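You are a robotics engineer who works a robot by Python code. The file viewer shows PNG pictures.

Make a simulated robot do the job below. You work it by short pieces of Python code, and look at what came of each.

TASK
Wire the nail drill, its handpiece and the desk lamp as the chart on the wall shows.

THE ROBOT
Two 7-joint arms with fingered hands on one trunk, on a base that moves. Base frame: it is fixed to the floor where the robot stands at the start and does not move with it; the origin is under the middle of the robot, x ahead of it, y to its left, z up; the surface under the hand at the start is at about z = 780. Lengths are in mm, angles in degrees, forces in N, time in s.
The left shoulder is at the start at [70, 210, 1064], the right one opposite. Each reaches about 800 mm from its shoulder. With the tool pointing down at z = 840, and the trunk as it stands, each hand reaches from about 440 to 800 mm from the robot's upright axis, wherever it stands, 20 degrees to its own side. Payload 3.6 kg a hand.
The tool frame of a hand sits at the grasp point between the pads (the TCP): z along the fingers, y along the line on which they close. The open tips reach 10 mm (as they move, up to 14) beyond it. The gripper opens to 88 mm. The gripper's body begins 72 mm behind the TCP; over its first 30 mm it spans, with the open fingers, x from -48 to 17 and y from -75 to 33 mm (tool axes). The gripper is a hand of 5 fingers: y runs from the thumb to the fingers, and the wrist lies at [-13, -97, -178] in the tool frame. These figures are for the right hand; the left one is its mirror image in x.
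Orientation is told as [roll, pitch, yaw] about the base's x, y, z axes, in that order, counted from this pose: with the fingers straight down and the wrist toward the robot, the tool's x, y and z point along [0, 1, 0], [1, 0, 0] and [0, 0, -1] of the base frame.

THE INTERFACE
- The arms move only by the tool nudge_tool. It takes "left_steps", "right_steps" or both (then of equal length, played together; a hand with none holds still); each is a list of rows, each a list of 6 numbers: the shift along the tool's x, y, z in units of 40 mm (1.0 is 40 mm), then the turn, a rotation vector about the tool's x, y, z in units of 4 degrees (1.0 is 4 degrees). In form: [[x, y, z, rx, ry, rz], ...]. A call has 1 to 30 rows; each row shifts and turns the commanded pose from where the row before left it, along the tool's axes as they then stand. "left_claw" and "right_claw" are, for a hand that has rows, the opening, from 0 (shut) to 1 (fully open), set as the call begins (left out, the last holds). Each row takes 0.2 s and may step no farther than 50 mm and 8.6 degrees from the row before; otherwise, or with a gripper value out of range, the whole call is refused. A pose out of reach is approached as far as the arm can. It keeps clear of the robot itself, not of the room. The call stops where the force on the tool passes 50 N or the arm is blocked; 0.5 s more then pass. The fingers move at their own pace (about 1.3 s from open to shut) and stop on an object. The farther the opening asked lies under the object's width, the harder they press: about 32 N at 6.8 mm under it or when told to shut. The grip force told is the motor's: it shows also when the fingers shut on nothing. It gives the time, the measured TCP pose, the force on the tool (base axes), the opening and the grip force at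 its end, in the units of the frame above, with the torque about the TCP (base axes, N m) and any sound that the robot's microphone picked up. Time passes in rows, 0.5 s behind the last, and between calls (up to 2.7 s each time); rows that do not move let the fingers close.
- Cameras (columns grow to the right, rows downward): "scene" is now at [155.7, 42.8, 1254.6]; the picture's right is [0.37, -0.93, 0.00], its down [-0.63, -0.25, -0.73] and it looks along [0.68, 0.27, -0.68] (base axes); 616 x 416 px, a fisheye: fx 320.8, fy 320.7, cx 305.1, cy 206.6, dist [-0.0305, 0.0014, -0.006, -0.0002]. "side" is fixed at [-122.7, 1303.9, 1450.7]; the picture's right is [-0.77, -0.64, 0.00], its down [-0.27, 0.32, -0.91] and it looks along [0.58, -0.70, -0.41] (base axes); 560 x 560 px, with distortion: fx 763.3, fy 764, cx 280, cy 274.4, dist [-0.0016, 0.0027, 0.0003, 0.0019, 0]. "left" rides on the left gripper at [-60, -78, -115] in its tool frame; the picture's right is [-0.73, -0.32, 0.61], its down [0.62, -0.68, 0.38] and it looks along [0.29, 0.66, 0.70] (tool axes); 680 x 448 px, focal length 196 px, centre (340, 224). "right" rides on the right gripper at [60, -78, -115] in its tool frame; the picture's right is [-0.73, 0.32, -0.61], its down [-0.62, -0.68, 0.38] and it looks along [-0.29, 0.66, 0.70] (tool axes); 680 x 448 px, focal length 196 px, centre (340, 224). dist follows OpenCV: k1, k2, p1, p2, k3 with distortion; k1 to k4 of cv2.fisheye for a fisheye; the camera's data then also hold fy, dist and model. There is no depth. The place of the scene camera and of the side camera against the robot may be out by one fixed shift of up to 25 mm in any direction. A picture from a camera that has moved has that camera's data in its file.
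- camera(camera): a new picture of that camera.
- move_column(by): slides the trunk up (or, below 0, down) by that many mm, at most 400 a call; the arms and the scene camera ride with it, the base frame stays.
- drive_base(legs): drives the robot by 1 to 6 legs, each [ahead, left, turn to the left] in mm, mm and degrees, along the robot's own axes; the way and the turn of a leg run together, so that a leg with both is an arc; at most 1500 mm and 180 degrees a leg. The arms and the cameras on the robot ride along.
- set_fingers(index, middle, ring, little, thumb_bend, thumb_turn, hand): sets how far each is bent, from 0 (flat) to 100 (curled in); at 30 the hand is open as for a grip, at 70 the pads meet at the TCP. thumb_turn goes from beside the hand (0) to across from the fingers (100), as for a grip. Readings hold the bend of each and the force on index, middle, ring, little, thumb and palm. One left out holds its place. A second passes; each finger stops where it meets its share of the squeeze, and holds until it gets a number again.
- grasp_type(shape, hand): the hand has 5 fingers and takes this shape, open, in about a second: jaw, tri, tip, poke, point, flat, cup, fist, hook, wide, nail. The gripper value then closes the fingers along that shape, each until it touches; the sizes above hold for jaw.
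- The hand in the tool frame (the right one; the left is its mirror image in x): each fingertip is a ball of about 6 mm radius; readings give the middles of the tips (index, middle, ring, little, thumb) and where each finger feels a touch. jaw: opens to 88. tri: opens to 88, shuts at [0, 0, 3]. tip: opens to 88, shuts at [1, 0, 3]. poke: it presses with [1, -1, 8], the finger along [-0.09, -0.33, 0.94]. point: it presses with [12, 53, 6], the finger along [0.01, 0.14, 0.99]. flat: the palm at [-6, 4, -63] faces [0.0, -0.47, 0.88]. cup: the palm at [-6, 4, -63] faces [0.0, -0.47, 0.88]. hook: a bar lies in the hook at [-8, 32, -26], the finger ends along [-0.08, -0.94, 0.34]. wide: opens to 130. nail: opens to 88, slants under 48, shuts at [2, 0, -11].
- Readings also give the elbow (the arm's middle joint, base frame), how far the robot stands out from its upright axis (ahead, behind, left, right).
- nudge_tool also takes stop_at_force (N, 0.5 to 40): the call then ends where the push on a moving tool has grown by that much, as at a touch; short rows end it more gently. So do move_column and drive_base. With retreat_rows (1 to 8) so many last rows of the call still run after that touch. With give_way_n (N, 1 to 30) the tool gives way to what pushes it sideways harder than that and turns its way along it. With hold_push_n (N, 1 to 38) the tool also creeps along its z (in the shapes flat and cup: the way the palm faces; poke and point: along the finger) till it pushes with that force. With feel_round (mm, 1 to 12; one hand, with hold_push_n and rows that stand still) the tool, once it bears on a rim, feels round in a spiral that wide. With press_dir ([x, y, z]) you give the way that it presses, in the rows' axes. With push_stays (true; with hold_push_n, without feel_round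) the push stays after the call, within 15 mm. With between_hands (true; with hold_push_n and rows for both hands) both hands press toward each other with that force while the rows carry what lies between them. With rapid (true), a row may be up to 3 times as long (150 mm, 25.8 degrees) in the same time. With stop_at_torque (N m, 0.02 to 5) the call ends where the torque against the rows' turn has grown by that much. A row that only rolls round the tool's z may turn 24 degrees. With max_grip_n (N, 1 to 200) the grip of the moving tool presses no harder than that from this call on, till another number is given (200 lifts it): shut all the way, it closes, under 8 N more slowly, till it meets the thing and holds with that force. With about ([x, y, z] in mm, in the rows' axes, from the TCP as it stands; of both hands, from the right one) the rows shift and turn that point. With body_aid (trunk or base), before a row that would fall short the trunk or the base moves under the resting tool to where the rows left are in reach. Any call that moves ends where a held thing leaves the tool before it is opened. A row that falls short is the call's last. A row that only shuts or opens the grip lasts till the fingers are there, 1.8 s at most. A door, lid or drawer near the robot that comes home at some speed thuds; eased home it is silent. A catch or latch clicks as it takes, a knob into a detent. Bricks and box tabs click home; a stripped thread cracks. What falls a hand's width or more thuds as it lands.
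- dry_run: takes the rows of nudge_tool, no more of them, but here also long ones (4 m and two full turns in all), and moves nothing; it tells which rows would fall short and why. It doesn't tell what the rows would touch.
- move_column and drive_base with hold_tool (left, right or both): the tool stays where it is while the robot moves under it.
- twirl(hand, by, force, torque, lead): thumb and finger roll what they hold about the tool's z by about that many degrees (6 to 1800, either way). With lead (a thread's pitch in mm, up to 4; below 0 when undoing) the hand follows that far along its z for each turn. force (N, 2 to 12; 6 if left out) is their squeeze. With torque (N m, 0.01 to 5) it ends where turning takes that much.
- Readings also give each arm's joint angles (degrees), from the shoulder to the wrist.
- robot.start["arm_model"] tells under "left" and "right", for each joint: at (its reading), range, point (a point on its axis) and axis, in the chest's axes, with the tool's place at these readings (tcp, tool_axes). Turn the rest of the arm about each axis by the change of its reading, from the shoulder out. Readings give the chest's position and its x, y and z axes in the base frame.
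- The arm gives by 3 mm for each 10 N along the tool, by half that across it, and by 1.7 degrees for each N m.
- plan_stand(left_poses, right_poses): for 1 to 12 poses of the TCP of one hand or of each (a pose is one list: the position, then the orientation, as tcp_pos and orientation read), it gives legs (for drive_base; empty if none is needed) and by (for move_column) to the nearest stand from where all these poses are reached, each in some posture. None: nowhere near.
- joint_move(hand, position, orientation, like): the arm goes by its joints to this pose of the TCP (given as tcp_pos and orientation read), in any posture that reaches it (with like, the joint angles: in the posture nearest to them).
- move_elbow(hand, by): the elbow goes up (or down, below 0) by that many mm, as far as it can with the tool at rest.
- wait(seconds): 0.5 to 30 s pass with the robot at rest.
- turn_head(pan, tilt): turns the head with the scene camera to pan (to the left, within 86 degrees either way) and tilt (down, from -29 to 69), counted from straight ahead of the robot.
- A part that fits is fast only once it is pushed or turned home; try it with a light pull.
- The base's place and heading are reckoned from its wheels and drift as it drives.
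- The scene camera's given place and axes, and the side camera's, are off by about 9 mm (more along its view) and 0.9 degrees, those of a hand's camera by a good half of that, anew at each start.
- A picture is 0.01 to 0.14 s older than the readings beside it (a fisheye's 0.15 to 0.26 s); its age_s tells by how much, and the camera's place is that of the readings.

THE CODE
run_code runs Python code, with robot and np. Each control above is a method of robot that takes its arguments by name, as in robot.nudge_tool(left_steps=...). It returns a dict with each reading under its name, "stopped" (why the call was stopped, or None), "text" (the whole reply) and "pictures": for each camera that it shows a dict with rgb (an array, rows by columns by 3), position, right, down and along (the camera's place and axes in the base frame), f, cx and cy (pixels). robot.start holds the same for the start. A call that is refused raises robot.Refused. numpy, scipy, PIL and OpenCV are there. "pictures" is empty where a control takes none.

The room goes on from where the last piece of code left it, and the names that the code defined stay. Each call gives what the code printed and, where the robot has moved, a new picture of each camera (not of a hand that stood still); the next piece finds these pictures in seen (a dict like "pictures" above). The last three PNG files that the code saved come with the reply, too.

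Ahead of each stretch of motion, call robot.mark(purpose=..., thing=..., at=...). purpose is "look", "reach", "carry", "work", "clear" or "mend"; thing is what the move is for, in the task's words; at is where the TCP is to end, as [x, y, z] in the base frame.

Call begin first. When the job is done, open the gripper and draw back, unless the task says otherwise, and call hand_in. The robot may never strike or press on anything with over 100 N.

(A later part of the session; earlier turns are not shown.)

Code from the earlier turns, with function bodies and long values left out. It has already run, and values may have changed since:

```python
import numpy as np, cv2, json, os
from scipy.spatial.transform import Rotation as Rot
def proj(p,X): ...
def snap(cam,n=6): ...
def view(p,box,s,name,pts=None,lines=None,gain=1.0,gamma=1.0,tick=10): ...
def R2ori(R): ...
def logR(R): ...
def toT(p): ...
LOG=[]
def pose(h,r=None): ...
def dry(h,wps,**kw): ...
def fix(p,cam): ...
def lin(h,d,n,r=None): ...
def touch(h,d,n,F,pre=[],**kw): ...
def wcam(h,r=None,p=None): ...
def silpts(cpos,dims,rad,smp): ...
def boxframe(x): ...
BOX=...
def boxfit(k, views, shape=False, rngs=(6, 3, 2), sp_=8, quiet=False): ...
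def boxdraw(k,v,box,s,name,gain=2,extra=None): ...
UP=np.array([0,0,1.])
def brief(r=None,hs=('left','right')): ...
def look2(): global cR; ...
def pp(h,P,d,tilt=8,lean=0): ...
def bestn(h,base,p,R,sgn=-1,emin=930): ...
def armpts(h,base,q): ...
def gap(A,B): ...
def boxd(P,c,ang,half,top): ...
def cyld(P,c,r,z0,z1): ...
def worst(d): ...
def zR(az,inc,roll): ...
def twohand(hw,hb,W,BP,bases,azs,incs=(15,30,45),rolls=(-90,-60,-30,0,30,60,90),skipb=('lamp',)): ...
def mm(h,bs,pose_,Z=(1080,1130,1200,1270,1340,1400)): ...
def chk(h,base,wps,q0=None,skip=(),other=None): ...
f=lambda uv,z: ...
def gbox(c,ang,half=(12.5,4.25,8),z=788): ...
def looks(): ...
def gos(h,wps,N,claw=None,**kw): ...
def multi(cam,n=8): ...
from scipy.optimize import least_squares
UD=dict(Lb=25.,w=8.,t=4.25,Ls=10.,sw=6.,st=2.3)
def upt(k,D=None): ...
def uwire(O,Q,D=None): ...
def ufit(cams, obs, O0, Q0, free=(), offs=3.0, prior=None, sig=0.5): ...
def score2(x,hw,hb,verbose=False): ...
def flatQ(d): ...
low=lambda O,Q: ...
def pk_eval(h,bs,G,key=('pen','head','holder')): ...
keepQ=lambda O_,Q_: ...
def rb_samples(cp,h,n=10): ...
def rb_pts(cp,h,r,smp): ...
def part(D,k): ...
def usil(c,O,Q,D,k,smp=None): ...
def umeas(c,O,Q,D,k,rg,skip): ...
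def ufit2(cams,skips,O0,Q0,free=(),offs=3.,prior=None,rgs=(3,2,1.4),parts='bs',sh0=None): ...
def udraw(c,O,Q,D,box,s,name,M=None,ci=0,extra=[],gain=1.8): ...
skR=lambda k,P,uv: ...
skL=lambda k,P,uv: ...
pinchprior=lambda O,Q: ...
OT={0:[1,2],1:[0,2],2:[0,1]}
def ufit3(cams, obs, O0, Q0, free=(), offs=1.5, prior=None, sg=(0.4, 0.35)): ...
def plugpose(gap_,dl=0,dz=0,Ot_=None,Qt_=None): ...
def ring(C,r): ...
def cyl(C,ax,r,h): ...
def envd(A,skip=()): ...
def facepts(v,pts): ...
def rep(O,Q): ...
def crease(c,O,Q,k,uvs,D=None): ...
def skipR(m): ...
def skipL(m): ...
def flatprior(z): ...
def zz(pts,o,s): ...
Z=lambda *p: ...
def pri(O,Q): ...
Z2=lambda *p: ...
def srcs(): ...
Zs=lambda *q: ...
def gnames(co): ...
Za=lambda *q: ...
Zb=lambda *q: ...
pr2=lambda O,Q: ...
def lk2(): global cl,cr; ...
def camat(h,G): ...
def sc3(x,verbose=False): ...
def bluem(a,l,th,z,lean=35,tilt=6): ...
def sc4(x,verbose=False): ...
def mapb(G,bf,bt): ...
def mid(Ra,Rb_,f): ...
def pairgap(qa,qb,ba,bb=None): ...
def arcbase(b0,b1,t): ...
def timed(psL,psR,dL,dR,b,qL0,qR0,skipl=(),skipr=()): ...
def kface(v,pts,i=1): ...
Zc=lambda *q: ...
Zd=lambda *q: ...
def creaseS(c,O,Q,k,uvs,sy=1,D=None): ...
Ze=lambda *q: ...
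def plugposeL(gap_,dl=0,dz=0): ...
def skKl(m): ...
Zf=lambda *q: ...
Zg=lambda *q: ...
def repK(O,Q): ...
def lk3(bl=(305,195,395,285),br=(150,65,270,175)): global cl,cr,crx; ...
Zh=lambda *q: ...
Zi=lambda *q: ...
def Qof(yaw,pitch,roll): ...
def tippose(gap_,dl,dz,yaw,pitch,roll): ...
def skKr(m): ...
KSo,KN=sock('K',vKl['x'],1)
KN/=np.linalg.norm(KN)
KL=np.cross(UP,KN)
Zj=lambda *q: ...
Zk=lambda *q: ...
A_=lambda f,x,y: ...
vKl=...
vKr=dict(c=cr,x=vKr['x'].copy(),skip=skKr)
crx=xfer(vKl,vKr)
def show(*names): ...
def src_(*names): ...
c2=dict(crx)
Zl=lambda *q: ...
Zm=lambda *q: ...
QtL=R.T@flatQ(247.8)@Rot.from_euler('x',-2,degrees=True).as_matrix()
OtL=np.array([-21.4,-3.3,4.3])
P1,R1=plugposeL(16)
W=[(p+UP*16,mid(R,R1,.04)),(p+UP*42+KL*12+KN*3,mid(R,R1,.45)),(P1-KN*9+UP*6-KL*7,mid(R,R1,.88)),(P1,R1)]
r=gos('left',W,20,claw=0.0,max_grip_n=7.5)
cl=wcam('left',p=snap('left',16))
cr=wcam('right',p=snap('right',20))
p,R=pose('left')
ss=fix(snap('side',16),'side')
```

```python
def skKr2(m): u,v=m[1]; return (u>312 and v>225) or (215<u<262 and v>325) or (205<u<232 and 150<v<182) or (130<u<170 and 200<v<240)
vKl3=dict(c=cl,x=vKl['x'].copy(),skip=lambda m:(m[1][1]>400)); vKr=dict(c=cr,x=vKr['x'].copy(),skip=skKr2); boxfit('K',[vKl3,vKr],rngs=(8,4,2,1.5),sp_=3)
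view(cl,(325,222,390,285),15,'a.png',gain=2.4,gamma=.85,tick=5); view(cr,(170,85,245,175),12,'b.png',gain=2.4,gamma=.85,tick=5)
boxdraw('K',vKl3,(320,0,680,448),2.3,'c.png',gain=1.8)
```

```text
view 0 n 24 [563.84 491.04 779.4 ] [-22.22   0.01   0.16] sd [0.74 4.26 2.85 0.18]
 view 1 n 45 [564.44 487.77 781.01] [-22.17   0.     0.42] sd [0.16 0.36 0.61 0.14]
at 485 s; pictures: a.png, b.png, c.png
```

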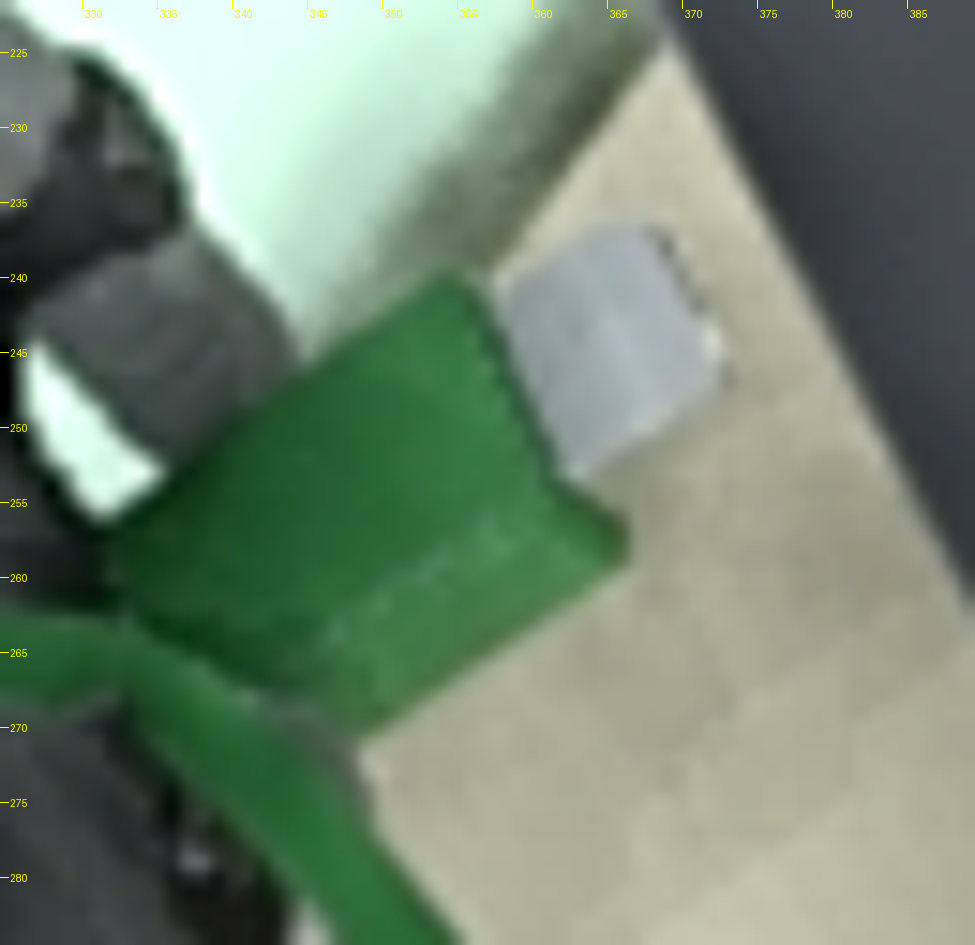

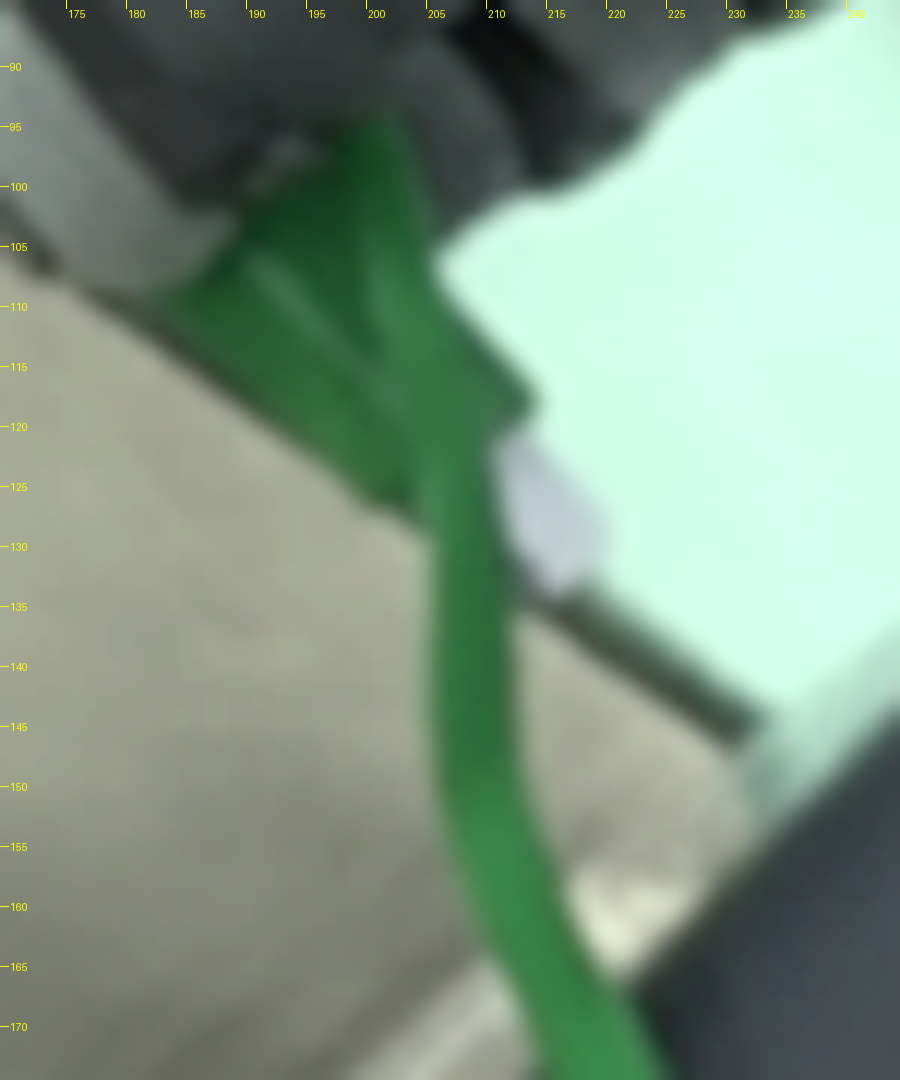

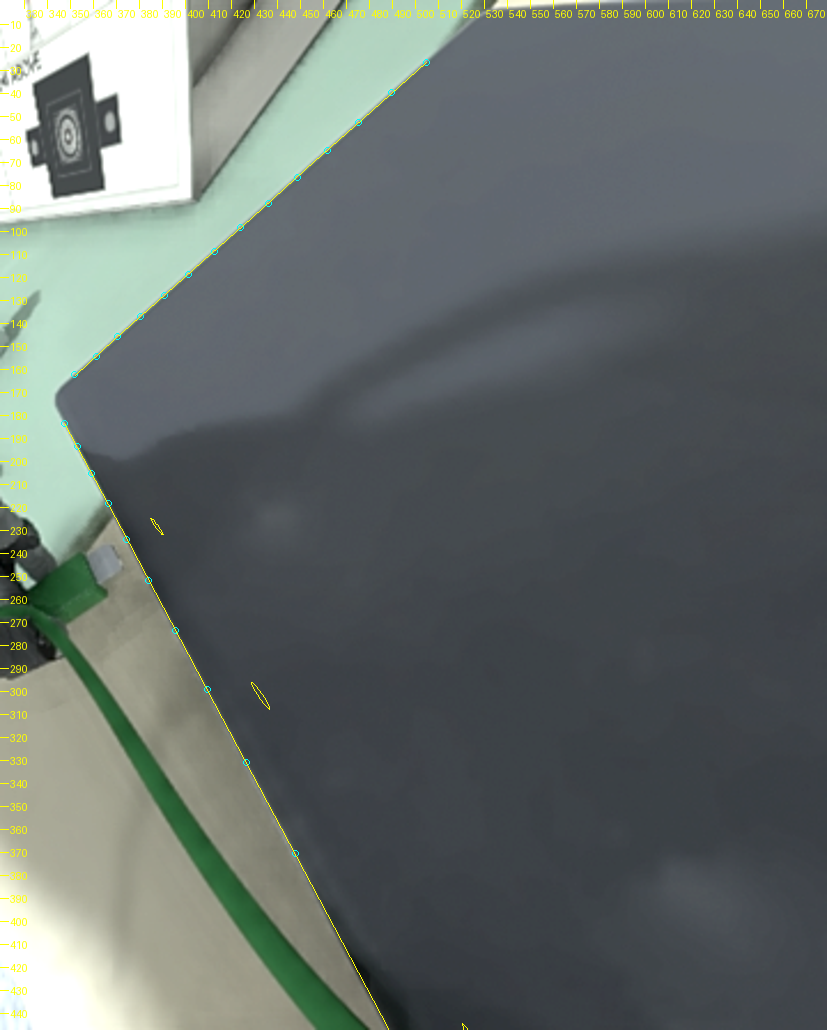

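```python
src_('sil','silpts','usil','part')
im=cl['rgb'].astype(float).mean(2)
BE=[]
for u in range(545,660,12):
    col=im[0:10,u-2:u+3].mean(1); print(u,col.round().astype(int))
```

```text
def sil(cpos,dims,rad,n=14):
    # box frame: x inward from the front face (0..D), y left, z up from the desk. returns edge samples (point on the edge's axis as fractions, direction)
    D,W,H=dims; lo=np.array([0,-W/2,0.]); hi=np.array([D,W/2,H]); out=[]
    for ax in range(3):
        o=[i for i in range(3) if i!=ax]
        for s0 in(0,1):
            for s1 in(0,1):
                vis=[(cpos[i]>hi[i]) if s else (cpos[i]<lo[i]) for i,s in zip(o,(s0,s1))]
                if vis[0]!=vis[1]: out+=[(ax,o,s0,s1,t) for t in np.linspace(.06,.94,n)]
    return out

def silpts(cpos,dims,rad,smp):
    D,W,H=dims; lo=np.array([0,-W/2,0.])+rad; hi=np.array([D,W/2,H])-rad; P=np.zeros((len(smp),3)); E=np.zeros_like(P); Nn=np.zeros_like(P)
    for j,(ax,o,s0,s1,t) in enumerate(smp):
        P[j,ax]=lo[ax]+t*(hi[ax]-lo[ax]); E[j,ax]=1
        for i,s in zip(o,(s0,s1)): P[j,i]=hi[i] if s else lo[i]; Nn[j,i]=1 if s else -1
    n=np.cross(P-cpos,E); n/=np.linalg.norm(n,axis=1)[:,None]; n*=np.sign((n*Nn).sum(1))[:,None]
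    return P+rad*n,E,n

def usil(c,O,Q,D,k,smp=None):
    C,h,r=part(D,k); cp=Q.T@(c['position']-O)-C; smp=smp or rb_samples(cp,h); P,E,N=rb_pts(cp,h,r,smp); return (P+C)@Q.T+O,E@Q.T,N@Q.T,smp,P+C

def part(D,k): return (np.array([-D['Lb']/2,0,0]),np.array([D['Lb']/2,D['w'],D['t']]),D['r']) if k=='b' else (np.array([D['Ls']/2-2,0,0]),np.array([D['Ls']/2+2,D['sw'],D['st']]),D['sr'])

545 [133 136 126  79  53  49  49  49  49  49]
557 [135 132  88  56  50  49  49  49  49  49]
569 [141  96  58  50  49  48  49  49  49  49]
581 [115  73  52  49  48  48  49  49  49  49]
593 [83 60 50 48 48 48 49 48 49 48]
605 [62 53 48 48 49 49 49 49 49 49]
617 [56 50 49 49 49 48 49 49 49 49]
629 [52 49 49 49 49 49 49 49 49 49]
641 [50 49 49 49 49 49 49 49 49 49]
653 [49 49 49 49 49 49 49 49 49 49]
at 485 s; pictures: none, as the robot has not moved
```

```python
def jointK(vL,vR,obs,cre=(),extraL=(),sgin=(0.8,3.0),verbose=True):
    B=BOX['K']; p,R=pose('left'); O0,Q0=boxframe(vL['x']); Op0=Q0.T@(p+R@OtL-O0); Qp0=Q0.T@R@QtL
    vs=[vL,vR]; Ms=[list(vL['M'])+list(extraL),vR['M']]
    def un(x):
        Op=Op0+x[12:15]; Qp=Rot.from_rotvec(np.radians(x[15:18])).as_matrix()@Qp0; W_=[]
        for j in(0,1): O,Q=boxframe(x[6*j:6*j+6]); W_.append((O+Q@Op,Q@Qp))
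        return Op,Qp,W_
    def rs(x,split=False):
        r=[]; Op,Qp,W_=un(x)
        for j,v in enumerate(vs):
            O,Q=boxframe(x[6*j:6*j+6]); c=v['c']; P=silpts(Q.T@(c['position']-O),B['dims'],B['rad'],[m[0] for m in Ms[j]])[0]
            r.append(((proj(c,P@Q.T+O)-[m[1] for m in Ms[j]])*[m[2] for m in Ms[j]]).sum(1)/.6)
            r.append(x[6*j+4:6*j+6]/.6)
        r.append([(x[2]-781.5)/1.5]); n0=len(r)
        for ci,k,(ax,s0,s1),uvs in obs:
            c=vs[ci]['c']; a,b=proj(c,usil(c,*W_[ci],UD,k,[(ax,OT[ax],s0,s1,-1),(ax,OT[ax],s0,s1,1)])[0]); d=(b-a)/np.linalg.norm(b-a); r.append((np.array(uvs,float)-a)@[-d[1],d[0]]/.45)
        for ci,uvs in cre: r.append(creaseS(vs[ci]['c'],*W_[ci],'b',uvs,-1)/.7)
        if split: return r[n0:]
        Oc=R.T@(W_[0][0]-W_[0][1][:,0]*20-p); r.append((Oc-(OtL-QtL[:,0]*20))/sgin[0]); r.append(np.degrees(logR((R@QtL).T@W_[0][1]))/sgin[1])
        return np.concatenate(r)
    s=least_squares(rs,np.r_[vL['x'],vR['x'],np.zeros(6)],loss='soft_l1'); Op,Qp,W_=un(s.x); sd=np.sqrt(np.diag(np.linalg.inv(s.jac.T@s.jac)))
    tip=Op+Qp[:,0]*UD['Ls']-[0,B['sp'],B['sz']]; e=[np.degrees(np.arctan2(Qp[1,0],Qp[0,0])),np.degrees(np.arcsin(Qp[2,0])),np.degrees(np.arcsin(Qp[2,1]))]
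    if verbose:
        print('tip gap %.2f left %.2f up %.2f | yaw %.1f pitch %.1f roll %.1f'%(-tip[0],tip[1],tip[2],*e),'sd pos',sd[12:15].round(2),'sd roll,pitch,yaw',sd[15:].round(1))
        print(' box L',toT(s.x[:3]).round(1),s.x[3:6].round(2),' box R',toT(s.x[6:9]).round(1),s.x[9:12].round(2)); print(' in hand',(R.T@(W_[0][0]-p)).round(1),' res',[np.round(a,1).tolist() for a in rs(s.x,True)])
    return dict(x=s.x,tip=tip,e=e,W=W_,Op=Op,Qp=Qp)
Zl=lambda *q:zz(q,(325,222),15); Zm=lambda *q:zz(q,(170,85),12)
ob=[(0,'b',(0,1,1),Zl((125,508),(320,358),(425,280))),(0,'b',(0,-1,-1),Zl((380,730),(615,578))),(0,'b',(1,1,1),Zl((497,305),(552,455))),(0,'b',(2,1,-1),Zl((592,490))),(0,'s',(0,1,1),Zl((515,275),(590,232))),(0,'s',(1,1,1),Zl((675,240),(725,345))),
(1,'b',(0,1,1),Zm((452,300),(525,378))),(1,'b',(0,-1,-1),Zm((352,497))),(1,'b',(1,1,1),Zm((530,420))),(1,'s',(0,1,1),Zm((545,450),(595,505))),(1,'s',(1,1,1),Zm((605,555),(572,590)))]
cre=[(0,Zl((340,630),(490,530))),(1,Zm((255,262),(365,370)))]
nb=np.array([0.064,0.998]); exL=[((1,[0,2],1,1,t),np.array(uv),nb) for t,uv in((.9,(545,2.72)),(.85,(557,1.91)),(.8,(569,1.1)),(.75,(581,.5)))]
J=jointK(vKl3,vKr,ob,cre,exL); J0=jointK(vKl3,vKr,ob,cre,()); J1=jointK(vKl3,vKr,ob,(),exL,sgin=(3,10))
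udraw(cl,*J['W'][0],UD,(325,222,390,285),15,'a.png',gain=2.4)
vv=dict(c=cr,x=J['x'][6:12]); pl=kface(vv,[(-12,-8.6),(12,-8.6),(12,8.6),(-12,8.6),(-12,-8.6)]); sl=kface(vv,[(-6.5,-2.3),(6.5,-2.3),(6.5,2.3),(-6.5,2.3),(-6.5,-2.3)])
udraw(cr,*J['W'][1],UD,(170,85,245,175),12,'b.png',gain=2.4,extra=[pl,sl])
```

```text
tip gap 15.79 left 2.07 up -2.16 | yaw 1.2 pitch -1.1 roll -2.0 sd pos [0.25 0.72 0.69] sd roll,pitch,yaw [1.7 1.6 1.2]
 box L [563.1 488.1 781.4] [-22.31   0.25   0.24]  box R [564.6 487.9 780.6] [-22.19   0.15   0.26]
 in hand [-21.8  -2.7   5.6]  res [[0.4, -0.4, -0.5], [-0.2, 0.8], [0.3, -1.3], [-0.1], [-0.7, 0.7], [1.0, 0.5], [0.4, 0.2], [0.0], [-0.7], [-0.2, -0.1], [-0.5, 0.9], [-1.1, -0.7], [1.0, 0.3]]
tip gap 15.82 left 2.41 up -2.36 | yaw 1.1 pitch -1.0 roll -1.9 sd pos [0.31 1.91 1.29] sd roll,pitch,yaw [1.7 1.6 1.3]
 box L [563.  487.7 781.8] [-22.28   0.14   0.25]  box R [564.6 487.9 780.6] [-22.2    0.14   0.25]
 in hand [-21.8  -2.7   5.6]  res [[0.4, -0.4, -0.5], [-0.2, 0.8], [0.3, -1.4], [-0.1], [-0.7, 0.7], [1.0, 0.4], [0.4, 0.2], [0.1], [-0.7], [-0.2, -0.1], [-0.5, 1.0], [-1.1, -0.7], [0.9, 0.3]]
tip gap 15.86 left 2.27 up -2.42 | yaw 0.9 pitch -0.8 roll -1.9 sd pos [0.26 0.81 0.81] sd roll,pitch,yaw [2.8 2.3 1.7]
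 box L [563.1 488.1 781.3] [-22.3    0.27   0.19]  box R [564.5 487.8 780.9] [-22.18   0.02   0.37]
 in hand [-21.7  -2.4   6. ]  res [[0.3, -0.5, -0.6], [-0.2, 0.8], [0.1, -1.5], [-0.2], [-0.8, 0.5], [0.9, 0.4], [0.5, 0.2], [0.1], [-0.6], [-0.2, -0.0], [-0.4, 1.1]]
at 485 s; pictures: a.png, b.png
```

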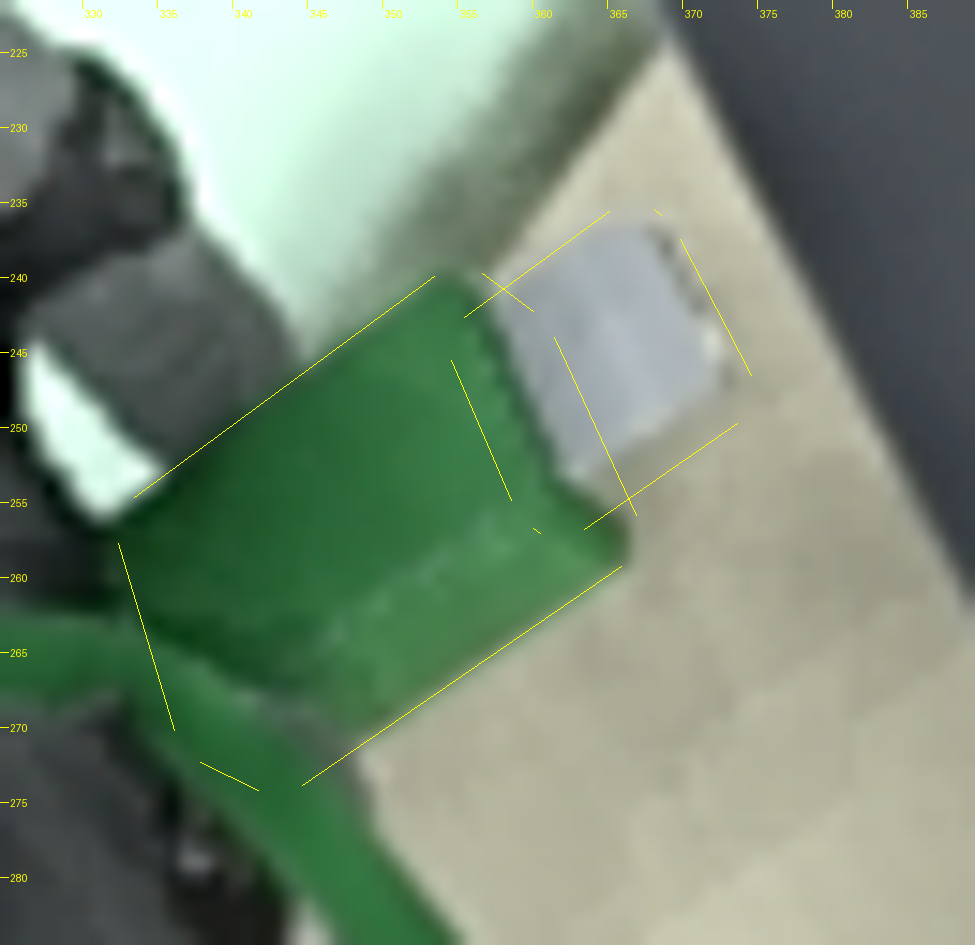

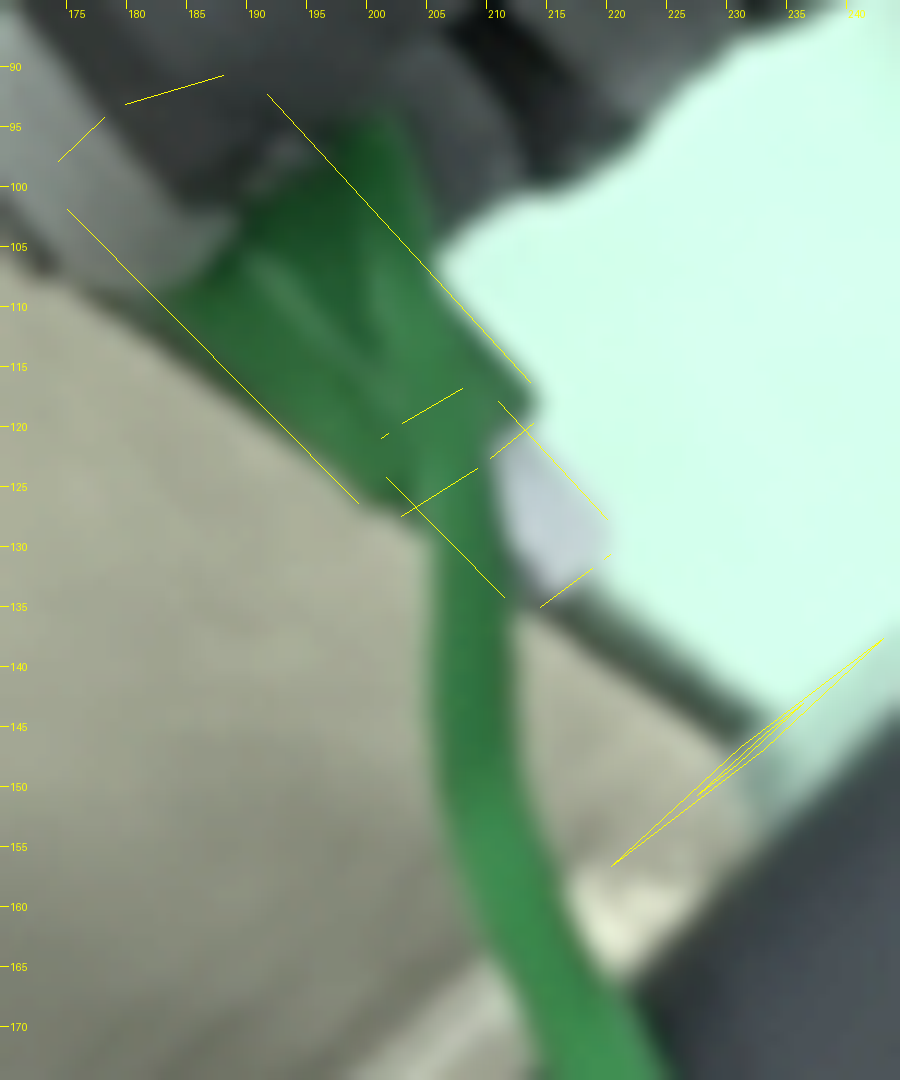

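```python
vS=dict(c=ss,x=J['x'][:6].copy(),skip=lambda m:(m[1][0]>305) or (278<m[1][0] and m[1][1]<412)); boxfit('K',[vS],rngs=(8,4,2,1.5),sp_=6)
pl=kface(vS,[(-12.05,-8.6),(12.05,-8.6),(12.05,8.6),(-12.05,8.6),(-12.05,-8.6)]); sl=kface(vS,[(-6.5,-2.3),(6.5,-2.3),(6.5,2.3),(-6.5,2.3),(-6.5,-2.3)])
boxdraw('K',vS,(275,470,325,540),14,'a.png',gain=2.2,extra=[pl,sl]); boxdraw('K',vS,(210,385,340,545),6,'b.png',gain=2.2,extra=[pl,sl])
```

```text
view 0 n 40 [570.29 495.74 778.68] [-22.54  -0.05  -0.08] sd [2.55 2.44 2.77 0.49]
at 485 s; pictures: a.png, b.png
```

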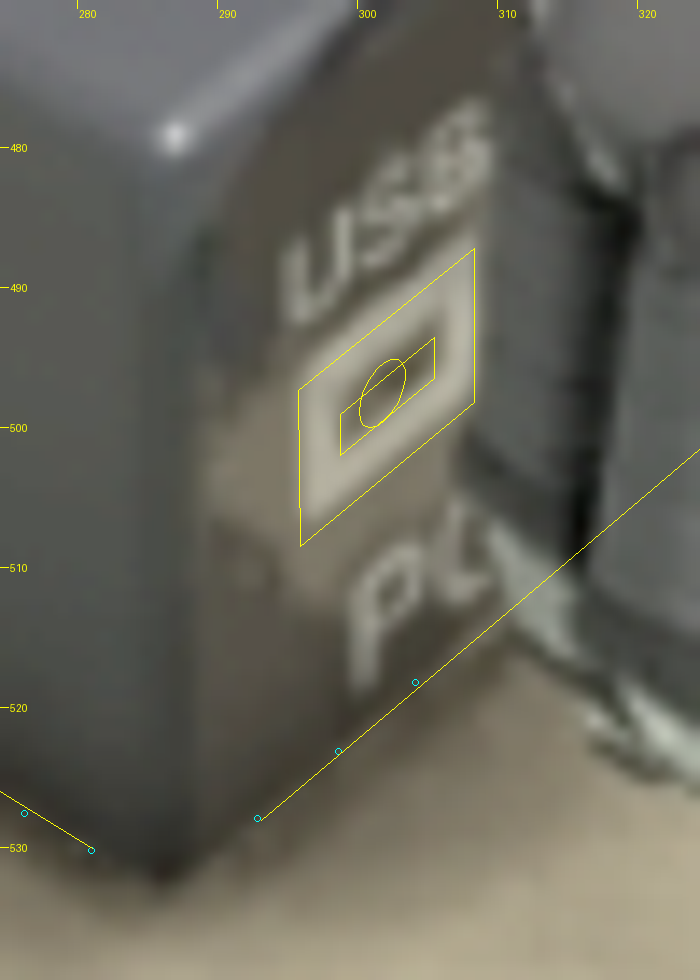

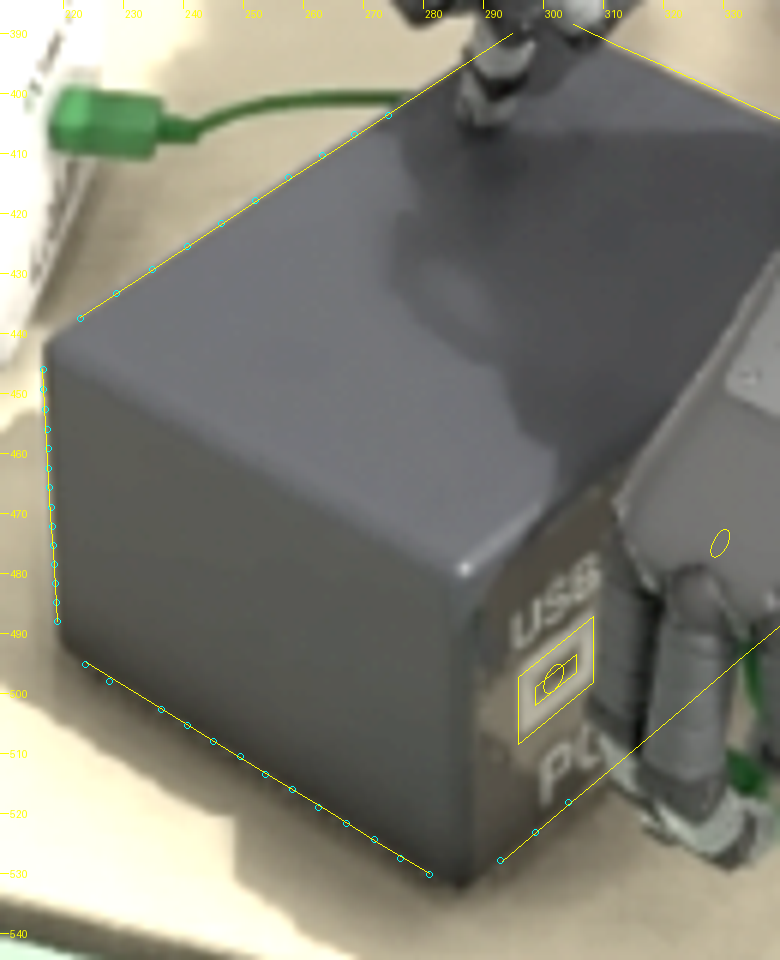

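```python
PLT=[(-12.05,-8.6),(12.05,-8.6),(12.05,8.6),(-12.05,8.6),(-12.05,-8.6)]
boxdraw('K',vKl,(270,110,420,250),7,'a.png',gain=2.4,extra=[kface(vKl,PLT,i) for i in(-1,0,1)])
c_=LOG[-6]; print([ (i,r['time'],list(r['pictures'].keys())) for i,r in enumerate(LOG) if i>188])
c_=dict(seen['left'])
r_=[r for r in LOG if abs(r['time']-469.0)<.05][0]; print(r_['pictures'].keys())
```

```text
[(189, 464.4, []), (190, 466.5, []), (191, 468.1, []), (192, 469.0, []), (193, 470.8, []), (194, 472.3, []), (195, 474.5, []), (196, 476.2, []), (197, 480.7, [])]
dict_keys([])
at 485 s; pictures: a.png
```

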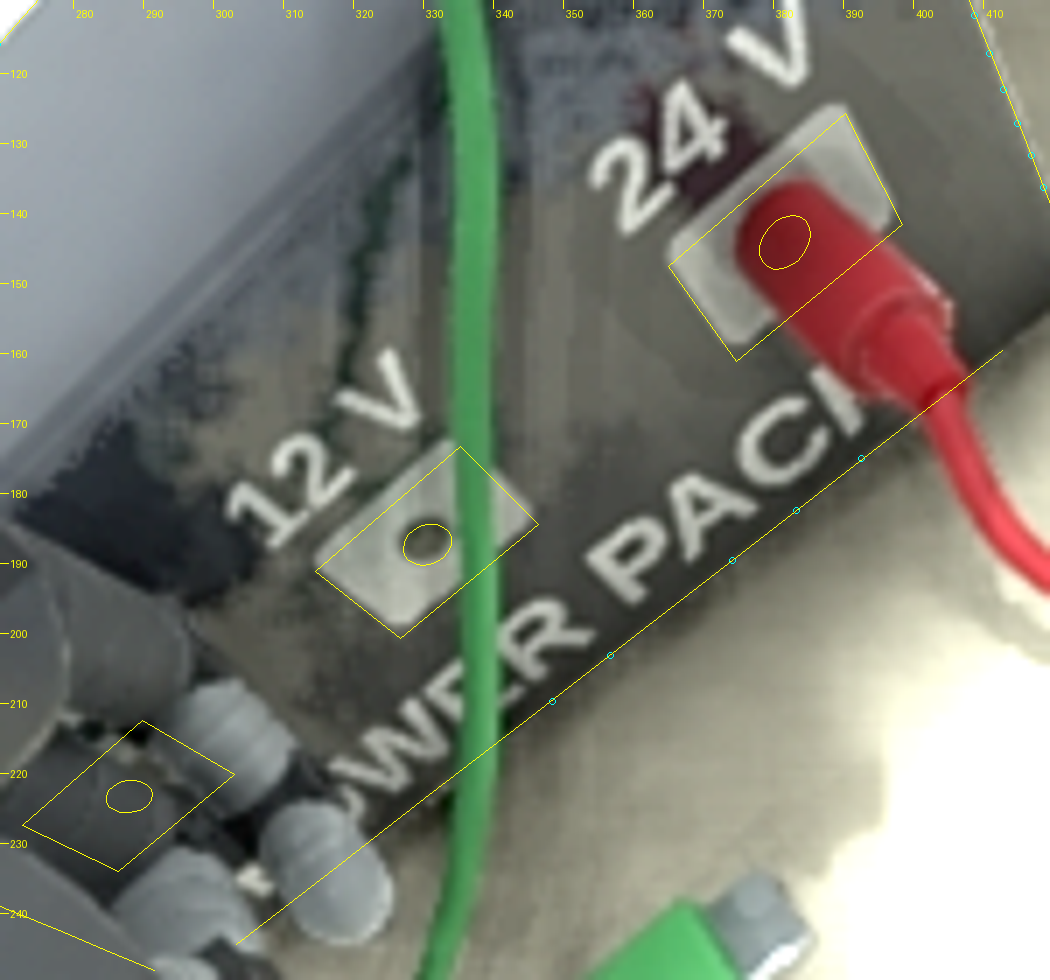

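```python
p,R=pose('left'); OtL=R.T@(J['W'][0][0]-p); QtL=R.T@J['W'][0][1]
O_,Q_=boxframe(J['x'][:6]); KSo=O_+Q_@[0,BOX['K']['sp'],BOX['K']['sz']+.5]; KN=Q_[:,0]*[1,1,0]; KN/=np.linalg.norm(KN); KL=np.cross(UP,KN); repK(p+R@OtL,R@QtL)
P2,R2=tippose(3.5,0,0,0,0,-.5); print(toT(P2).round(1),R2ori(R2)); d_=dry('left',[(P2,R2),tippose(-10,0,0,0,0,-.5)])
assert 'every row' in d_['text']
robot.mark(purpose='carry',thing='green USB plug to the power pack USB socket',at=P2.round().tolist())
r=gos('left',[(P2,R2)],6); print(r.get('left_touch'))
cl=wcam('left',p=snap('left',16)); cr=wcam('right',p=snap('right',20)); p,R=pose('left'); repK(p+R@OtL,R@QtL)
vKl3=dict(c=cl,x=J['x'][:6].copy(),skip=lambda m:(m[1][1]>400) or (m[1][0]<378 and 222<m[1][1]<262)); vKr=dict(c=cr,x=J['x'][6:12].copy(),skip=lambda m:skKr2(m) or (200<m[1][0]<245 and 135<m[1][1]<185)); boxfit('K',[vKl3,vKr],rngs=(6,4,2,1.5),sp_=2)
view(cl,(325,222,390,285),15,'a.png',gain=2.4,gamma=.85,tick=5); view(cr,(180,95,255,175),12,'b.png',gain=2.4,gamma=.85,tick=5)
boxdraw('K',vKl3,(300,0,680,448),2.3,'c.png',gain=1.8)
```

```text
tip: gap 15.8 left 2.1 up -2.6 | yaw 1.2 pitch -1.3 roll -1.7 | relief gap 54.8 left 1.3 up -1.7
[553.  554.1 825.8] [-1.63 -3.07 91.19]
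3 rows: every row is in reach
left fingertips at the last pose, as now bent (base frame): [[329.0, 731.0, 823.0], [315.0, 725.0, 822.0], [299.0, 711.0, 879.0], [289.0, 710.0, 884.0], [322.0, 705.0, 822.0]]
t 489.6 stopped: None base [123.4, 181.3, 39.3] chest [125.6, 186.7, 1327.0]
left T [553.  553.6 826.3] ori [-1.8, -3.0, 91.5] F [0.2, 0.5, -0.3] M [-0.01, 0.02, -0.03] open 7.2 grip 5.5 
    q [43.3, 45.3, -87.4, 89.2, 14.0, -75.3, 121.6] ff [2.8, 2.5, 0.0, 0.1, 5.3, 0.0]
[[-7.6, 7.2, 3.6], [7.0, 2.3, 5.1], None, None, [-0.4, -9.9, 3.0]]
tip: gap 3.3 left -0.3 up 0.6 | yaw 0.3 pitch 0.2 roll -0.6 | relief gap 42.3 left -0.5 up 0.5
 view 0 n 27 [563.98 487.54 781.87] [-22.2    0.26  -0.03] sd [0.19 0.45 0.42 0.16]
 view 1 n 42 [565.79 488.45 781.46] [-22.37   0.01   0.35] sd [0.2  0.36 0.62 0.17]
at 490 s; pictures: scene, left, side, a.png, b.png, c.png
```

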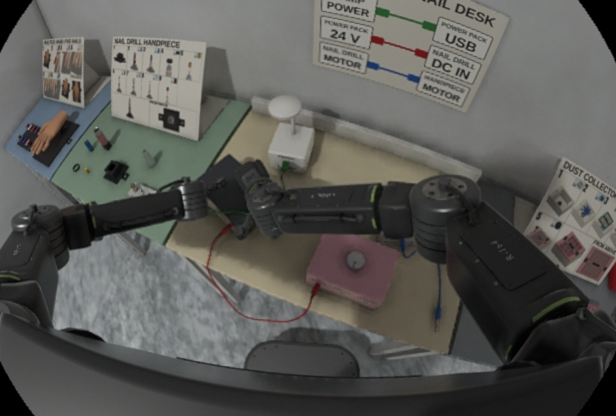

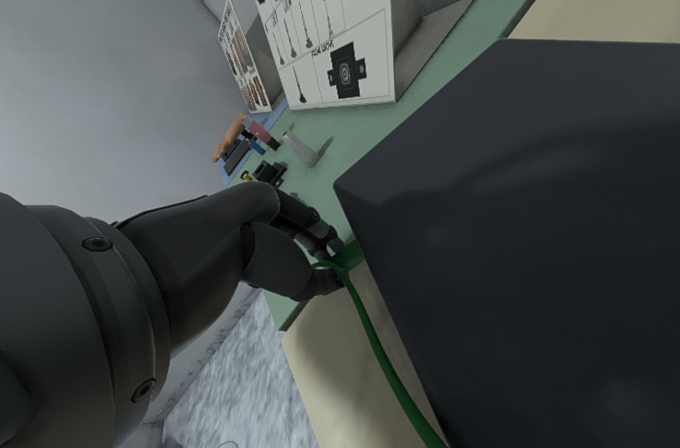

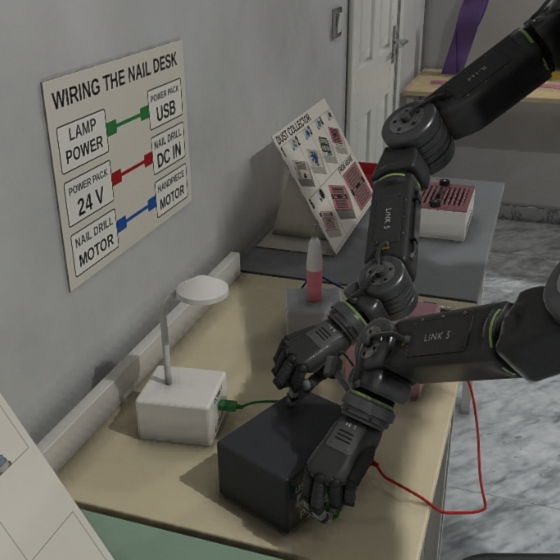

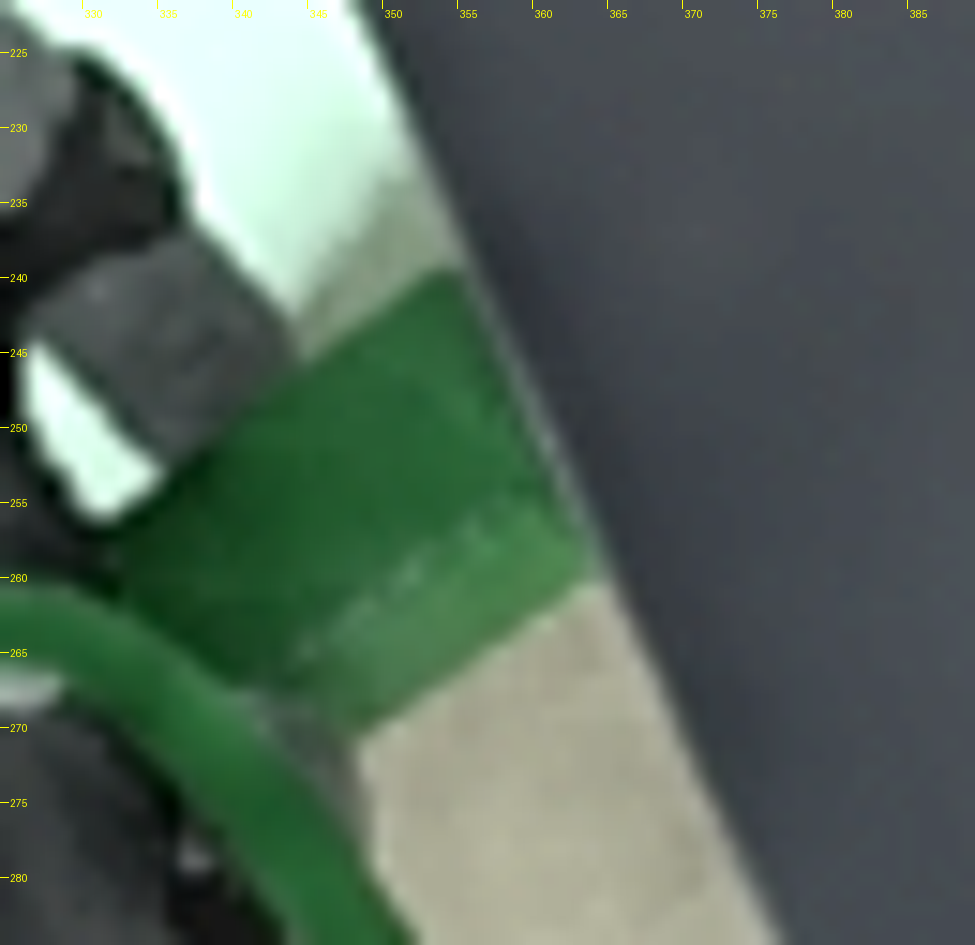

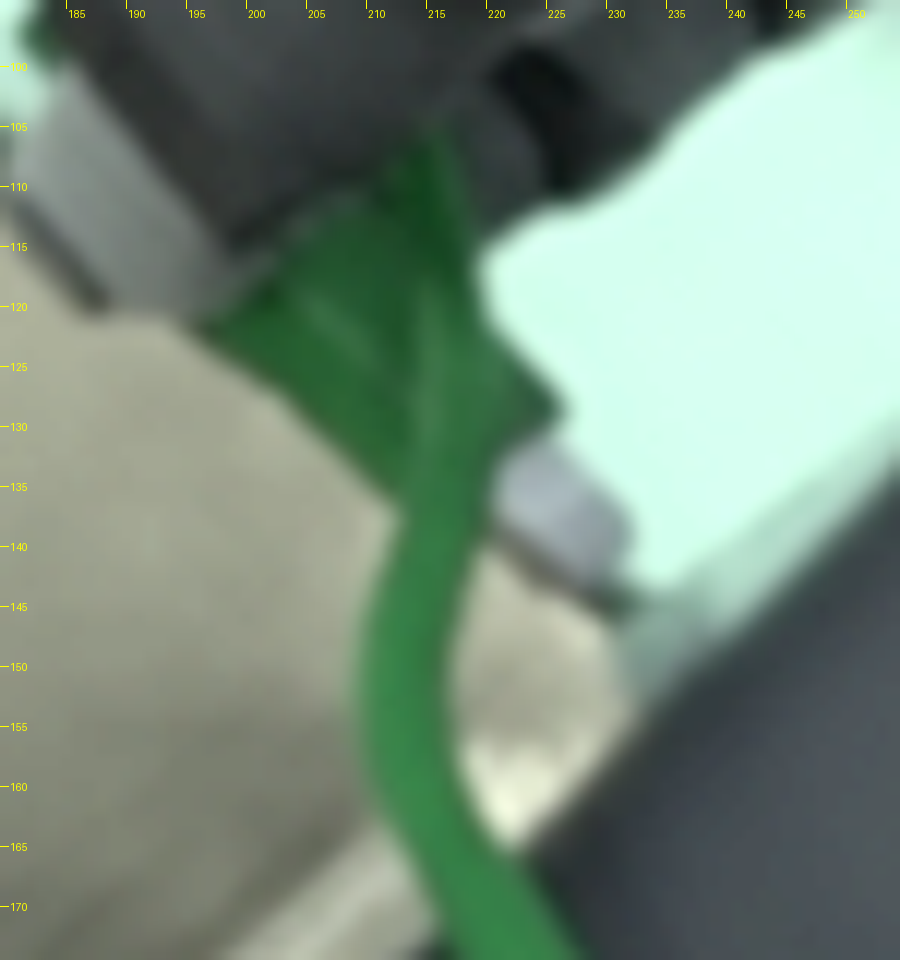

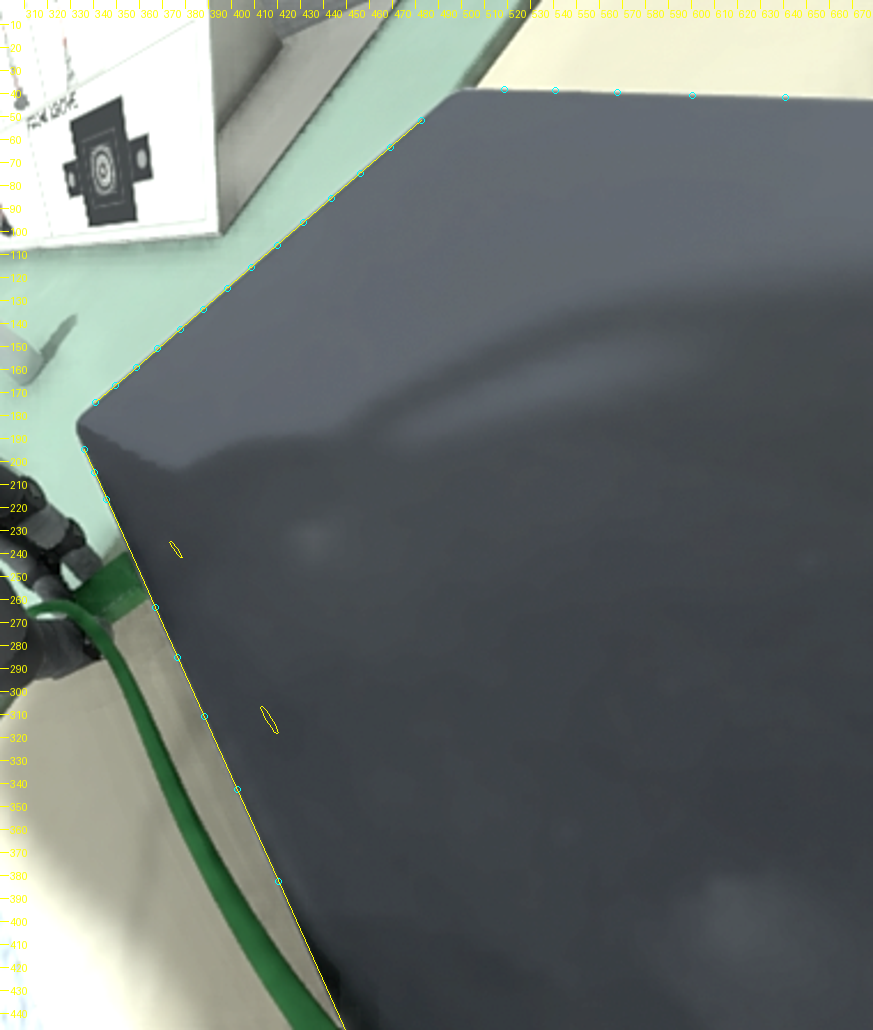

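```python
Zm=lambda *q:zz(q,(180,95),12)
ob2=ob[:6]+[(1,'b',(0,1,1),Zm((505,335),(555,392))),(1,'b',(0,-1,-1),Zm((290,408),(385,492))),(1,'b',(1,1,1),Zm((555,428))),(1,'s',(0,1,1),Zm((580,457),(620,497))),(1,'s',(1,1,1),Zm((625,562),(605,580))),(1,'s',(0,-1,-1),Zm((515,567)))]
cre2=[cre[0],(1,Zm((305,295),(370,360)))]
J=jointK(vKl3,vKr,ob2,cre2,(),sgin=(1,3)); J1=jointK(vKl3,vKr,ob2,(),(),sgin=(3,10))
vv=dict(c=cr,x=J['x'][6:12]); pl=kface(vv,PLT); sl=kface(vv,[(-6.5,-2.3),(6.5,-2.3),(6.5,2.3),(-6.5,2.3),(-6.5,-2.3)])
udraw(cr,*J['W'][1],UD,(180,95,255,175),12,'b.png',gain=2.4,extra=[pl,sl])
```

```text
tip gap 4.24 left -0.17 up 1.20 | yaw 0.0 pitch 1.5 roll -1.7 sd pos [0.26 0.76 0.7 ] sd roll,pitch,yaw [1.6 1.6 1.3]
 box L [564.2 487.7 781.6] [-22.31   0.24  -0.14]  box R [565.6 488.4 781.7] [-22.3   -0.07   0.44]
 in hand [-21.7  -2.5   5.6]  res [[-0.0, -0.3, -0.1], [-0.2, 1.4], [0.7, -0.7], [-0.0], [-0.2, 1.3], [1.4, 1.1], [0.4, 0.9], [0.1, -1.1], [-1.2], [-0.7, -0.9], [-0.5, -0.4], [-1.3], [-0.8, -0.2], [1.3, 1.2]]
tip gap 4.23 left -0.24 up 1.31 | yaw -0.5 pitch 2.1 roll -3.0 sd pos [0.27 0.85 0.79] sd roll,pitch,yaw [2.4 2.3 1.9]
 box L [564.2 487.8 781.6] [-22.31   0.26  -0.19]  box R [565.6 488.3 782. ] [-22.29  -0.19   0.51]
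 in hand [-21.7  -2.5   5.6]  res [[-0.2, -0.5, -0.3], [-0.0, 1.5], [0.4, -0.4], [0.0], [-0.4, 1.1], [1.3, 1.3], [0.4, 0.9], [0.6, -0.6], [-1.3], [-0.6, -0.9], [-0.5, -0.3], [-0.8]]
at 490 s; pictures: b.png
```

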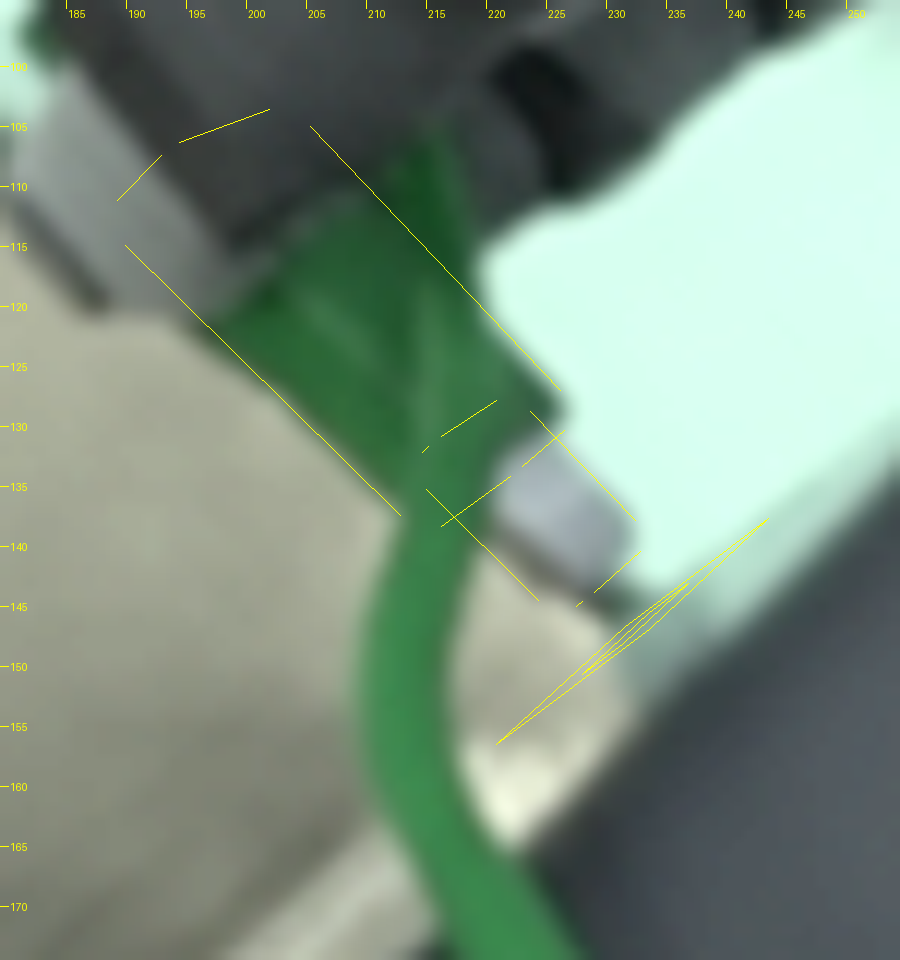

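```python
p,R=pose('left'); OtL=R.T@(J['W'][0][0]-p); QtL=R.T@J['W'][0][1]
O_,Q_=boxframe(J['x'][:6]); KSo=O_+Q_@[0,BOX['K']['sp'],BOX['K']['sz']+.5]; pIn=p.copy()
robot.mark(purpose='work',thing='push the green USB plug into the power pack USB socket',at=(p+KN*13.3).round().tolist())
r=touch('left',KN*9.5,9,3.0,pre=lin('left',KN*1.5-UP*.5+KL*.1,1)); p,R=pose('left'); repK(p+R@OtL,R@QtL); print(r.get('left_touch'), 'F along',np.array(r['left_contact_force'])@np.c_[KN,KL,UP]); brief(r,('right',))
cl=wcam('left',p=snap('left',16)); cr=wcam('right',p=snap('right',20))
view(cl,(300,215,380,295),11,'a.png',gain=2.4,gamma=.85,tick=5); view(cr,(180,95,255,175),12,'b.png',gain=2.4,gamma=.85,tick=5)
```

```text
t 491.7 stopped: stopped in row 8 (left hand): the force on the tool changed by as much as was asked; the commanded pose now lies on the row's line, as far along as the tool got base [123.3, 181.3, 39.3] chest [125.2, 186.8, 1327.0]
left T [558.6 552.  825.2] ori [-1.9, -3.0, 91.5] F [-1.9, 0.4, -0.2] M [0.03, 0.01, 0.02] open 6.8 grip 6.7 
    q [43.4, 44.2, -87.1, 88.1, 14.0, -75.4, 121.2] ff [4.2, 5.0, 0.1, 0.0, 7.7, 0.1]
tip: gap -1.5 left 0.5 up -0.4 | yaw 0.0 pitch 1.8 roll -1.5 | relief gap 37.6 left 0.5 up -1.6
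[[-7.8, 6.6, 3.9], [4.8, 2.6, 5.3], None, None, [-0.1, -9.9, 2.8]] F along [-1.9   0.38 -0.2 ]
t 491.7 stopped: stopped in row 8 (left hand): the force on the tool changed by as much as was asked; the commanded pose now lies on the row's line, as far along as the tool got base [123.3, 181.3, 39.3] chest [125.2, 186.8, 1327.0]
right T [641.9 416.5 874. ] ori [-17.8, -18.6, 82.9] F [0.0, 4.4, 18.4] M [0.1, 0.02, 0.0] open 0.0 grip 0.1 
    q [56.3, -1.1, -108.4, 67.0, -7.7, -46.4, 78.0] ff [19.1, 0.1, 0.0, 0.1, 0.0, 0.0]
at 492 s; pictures: scene, left, side, a.png, b.png
```

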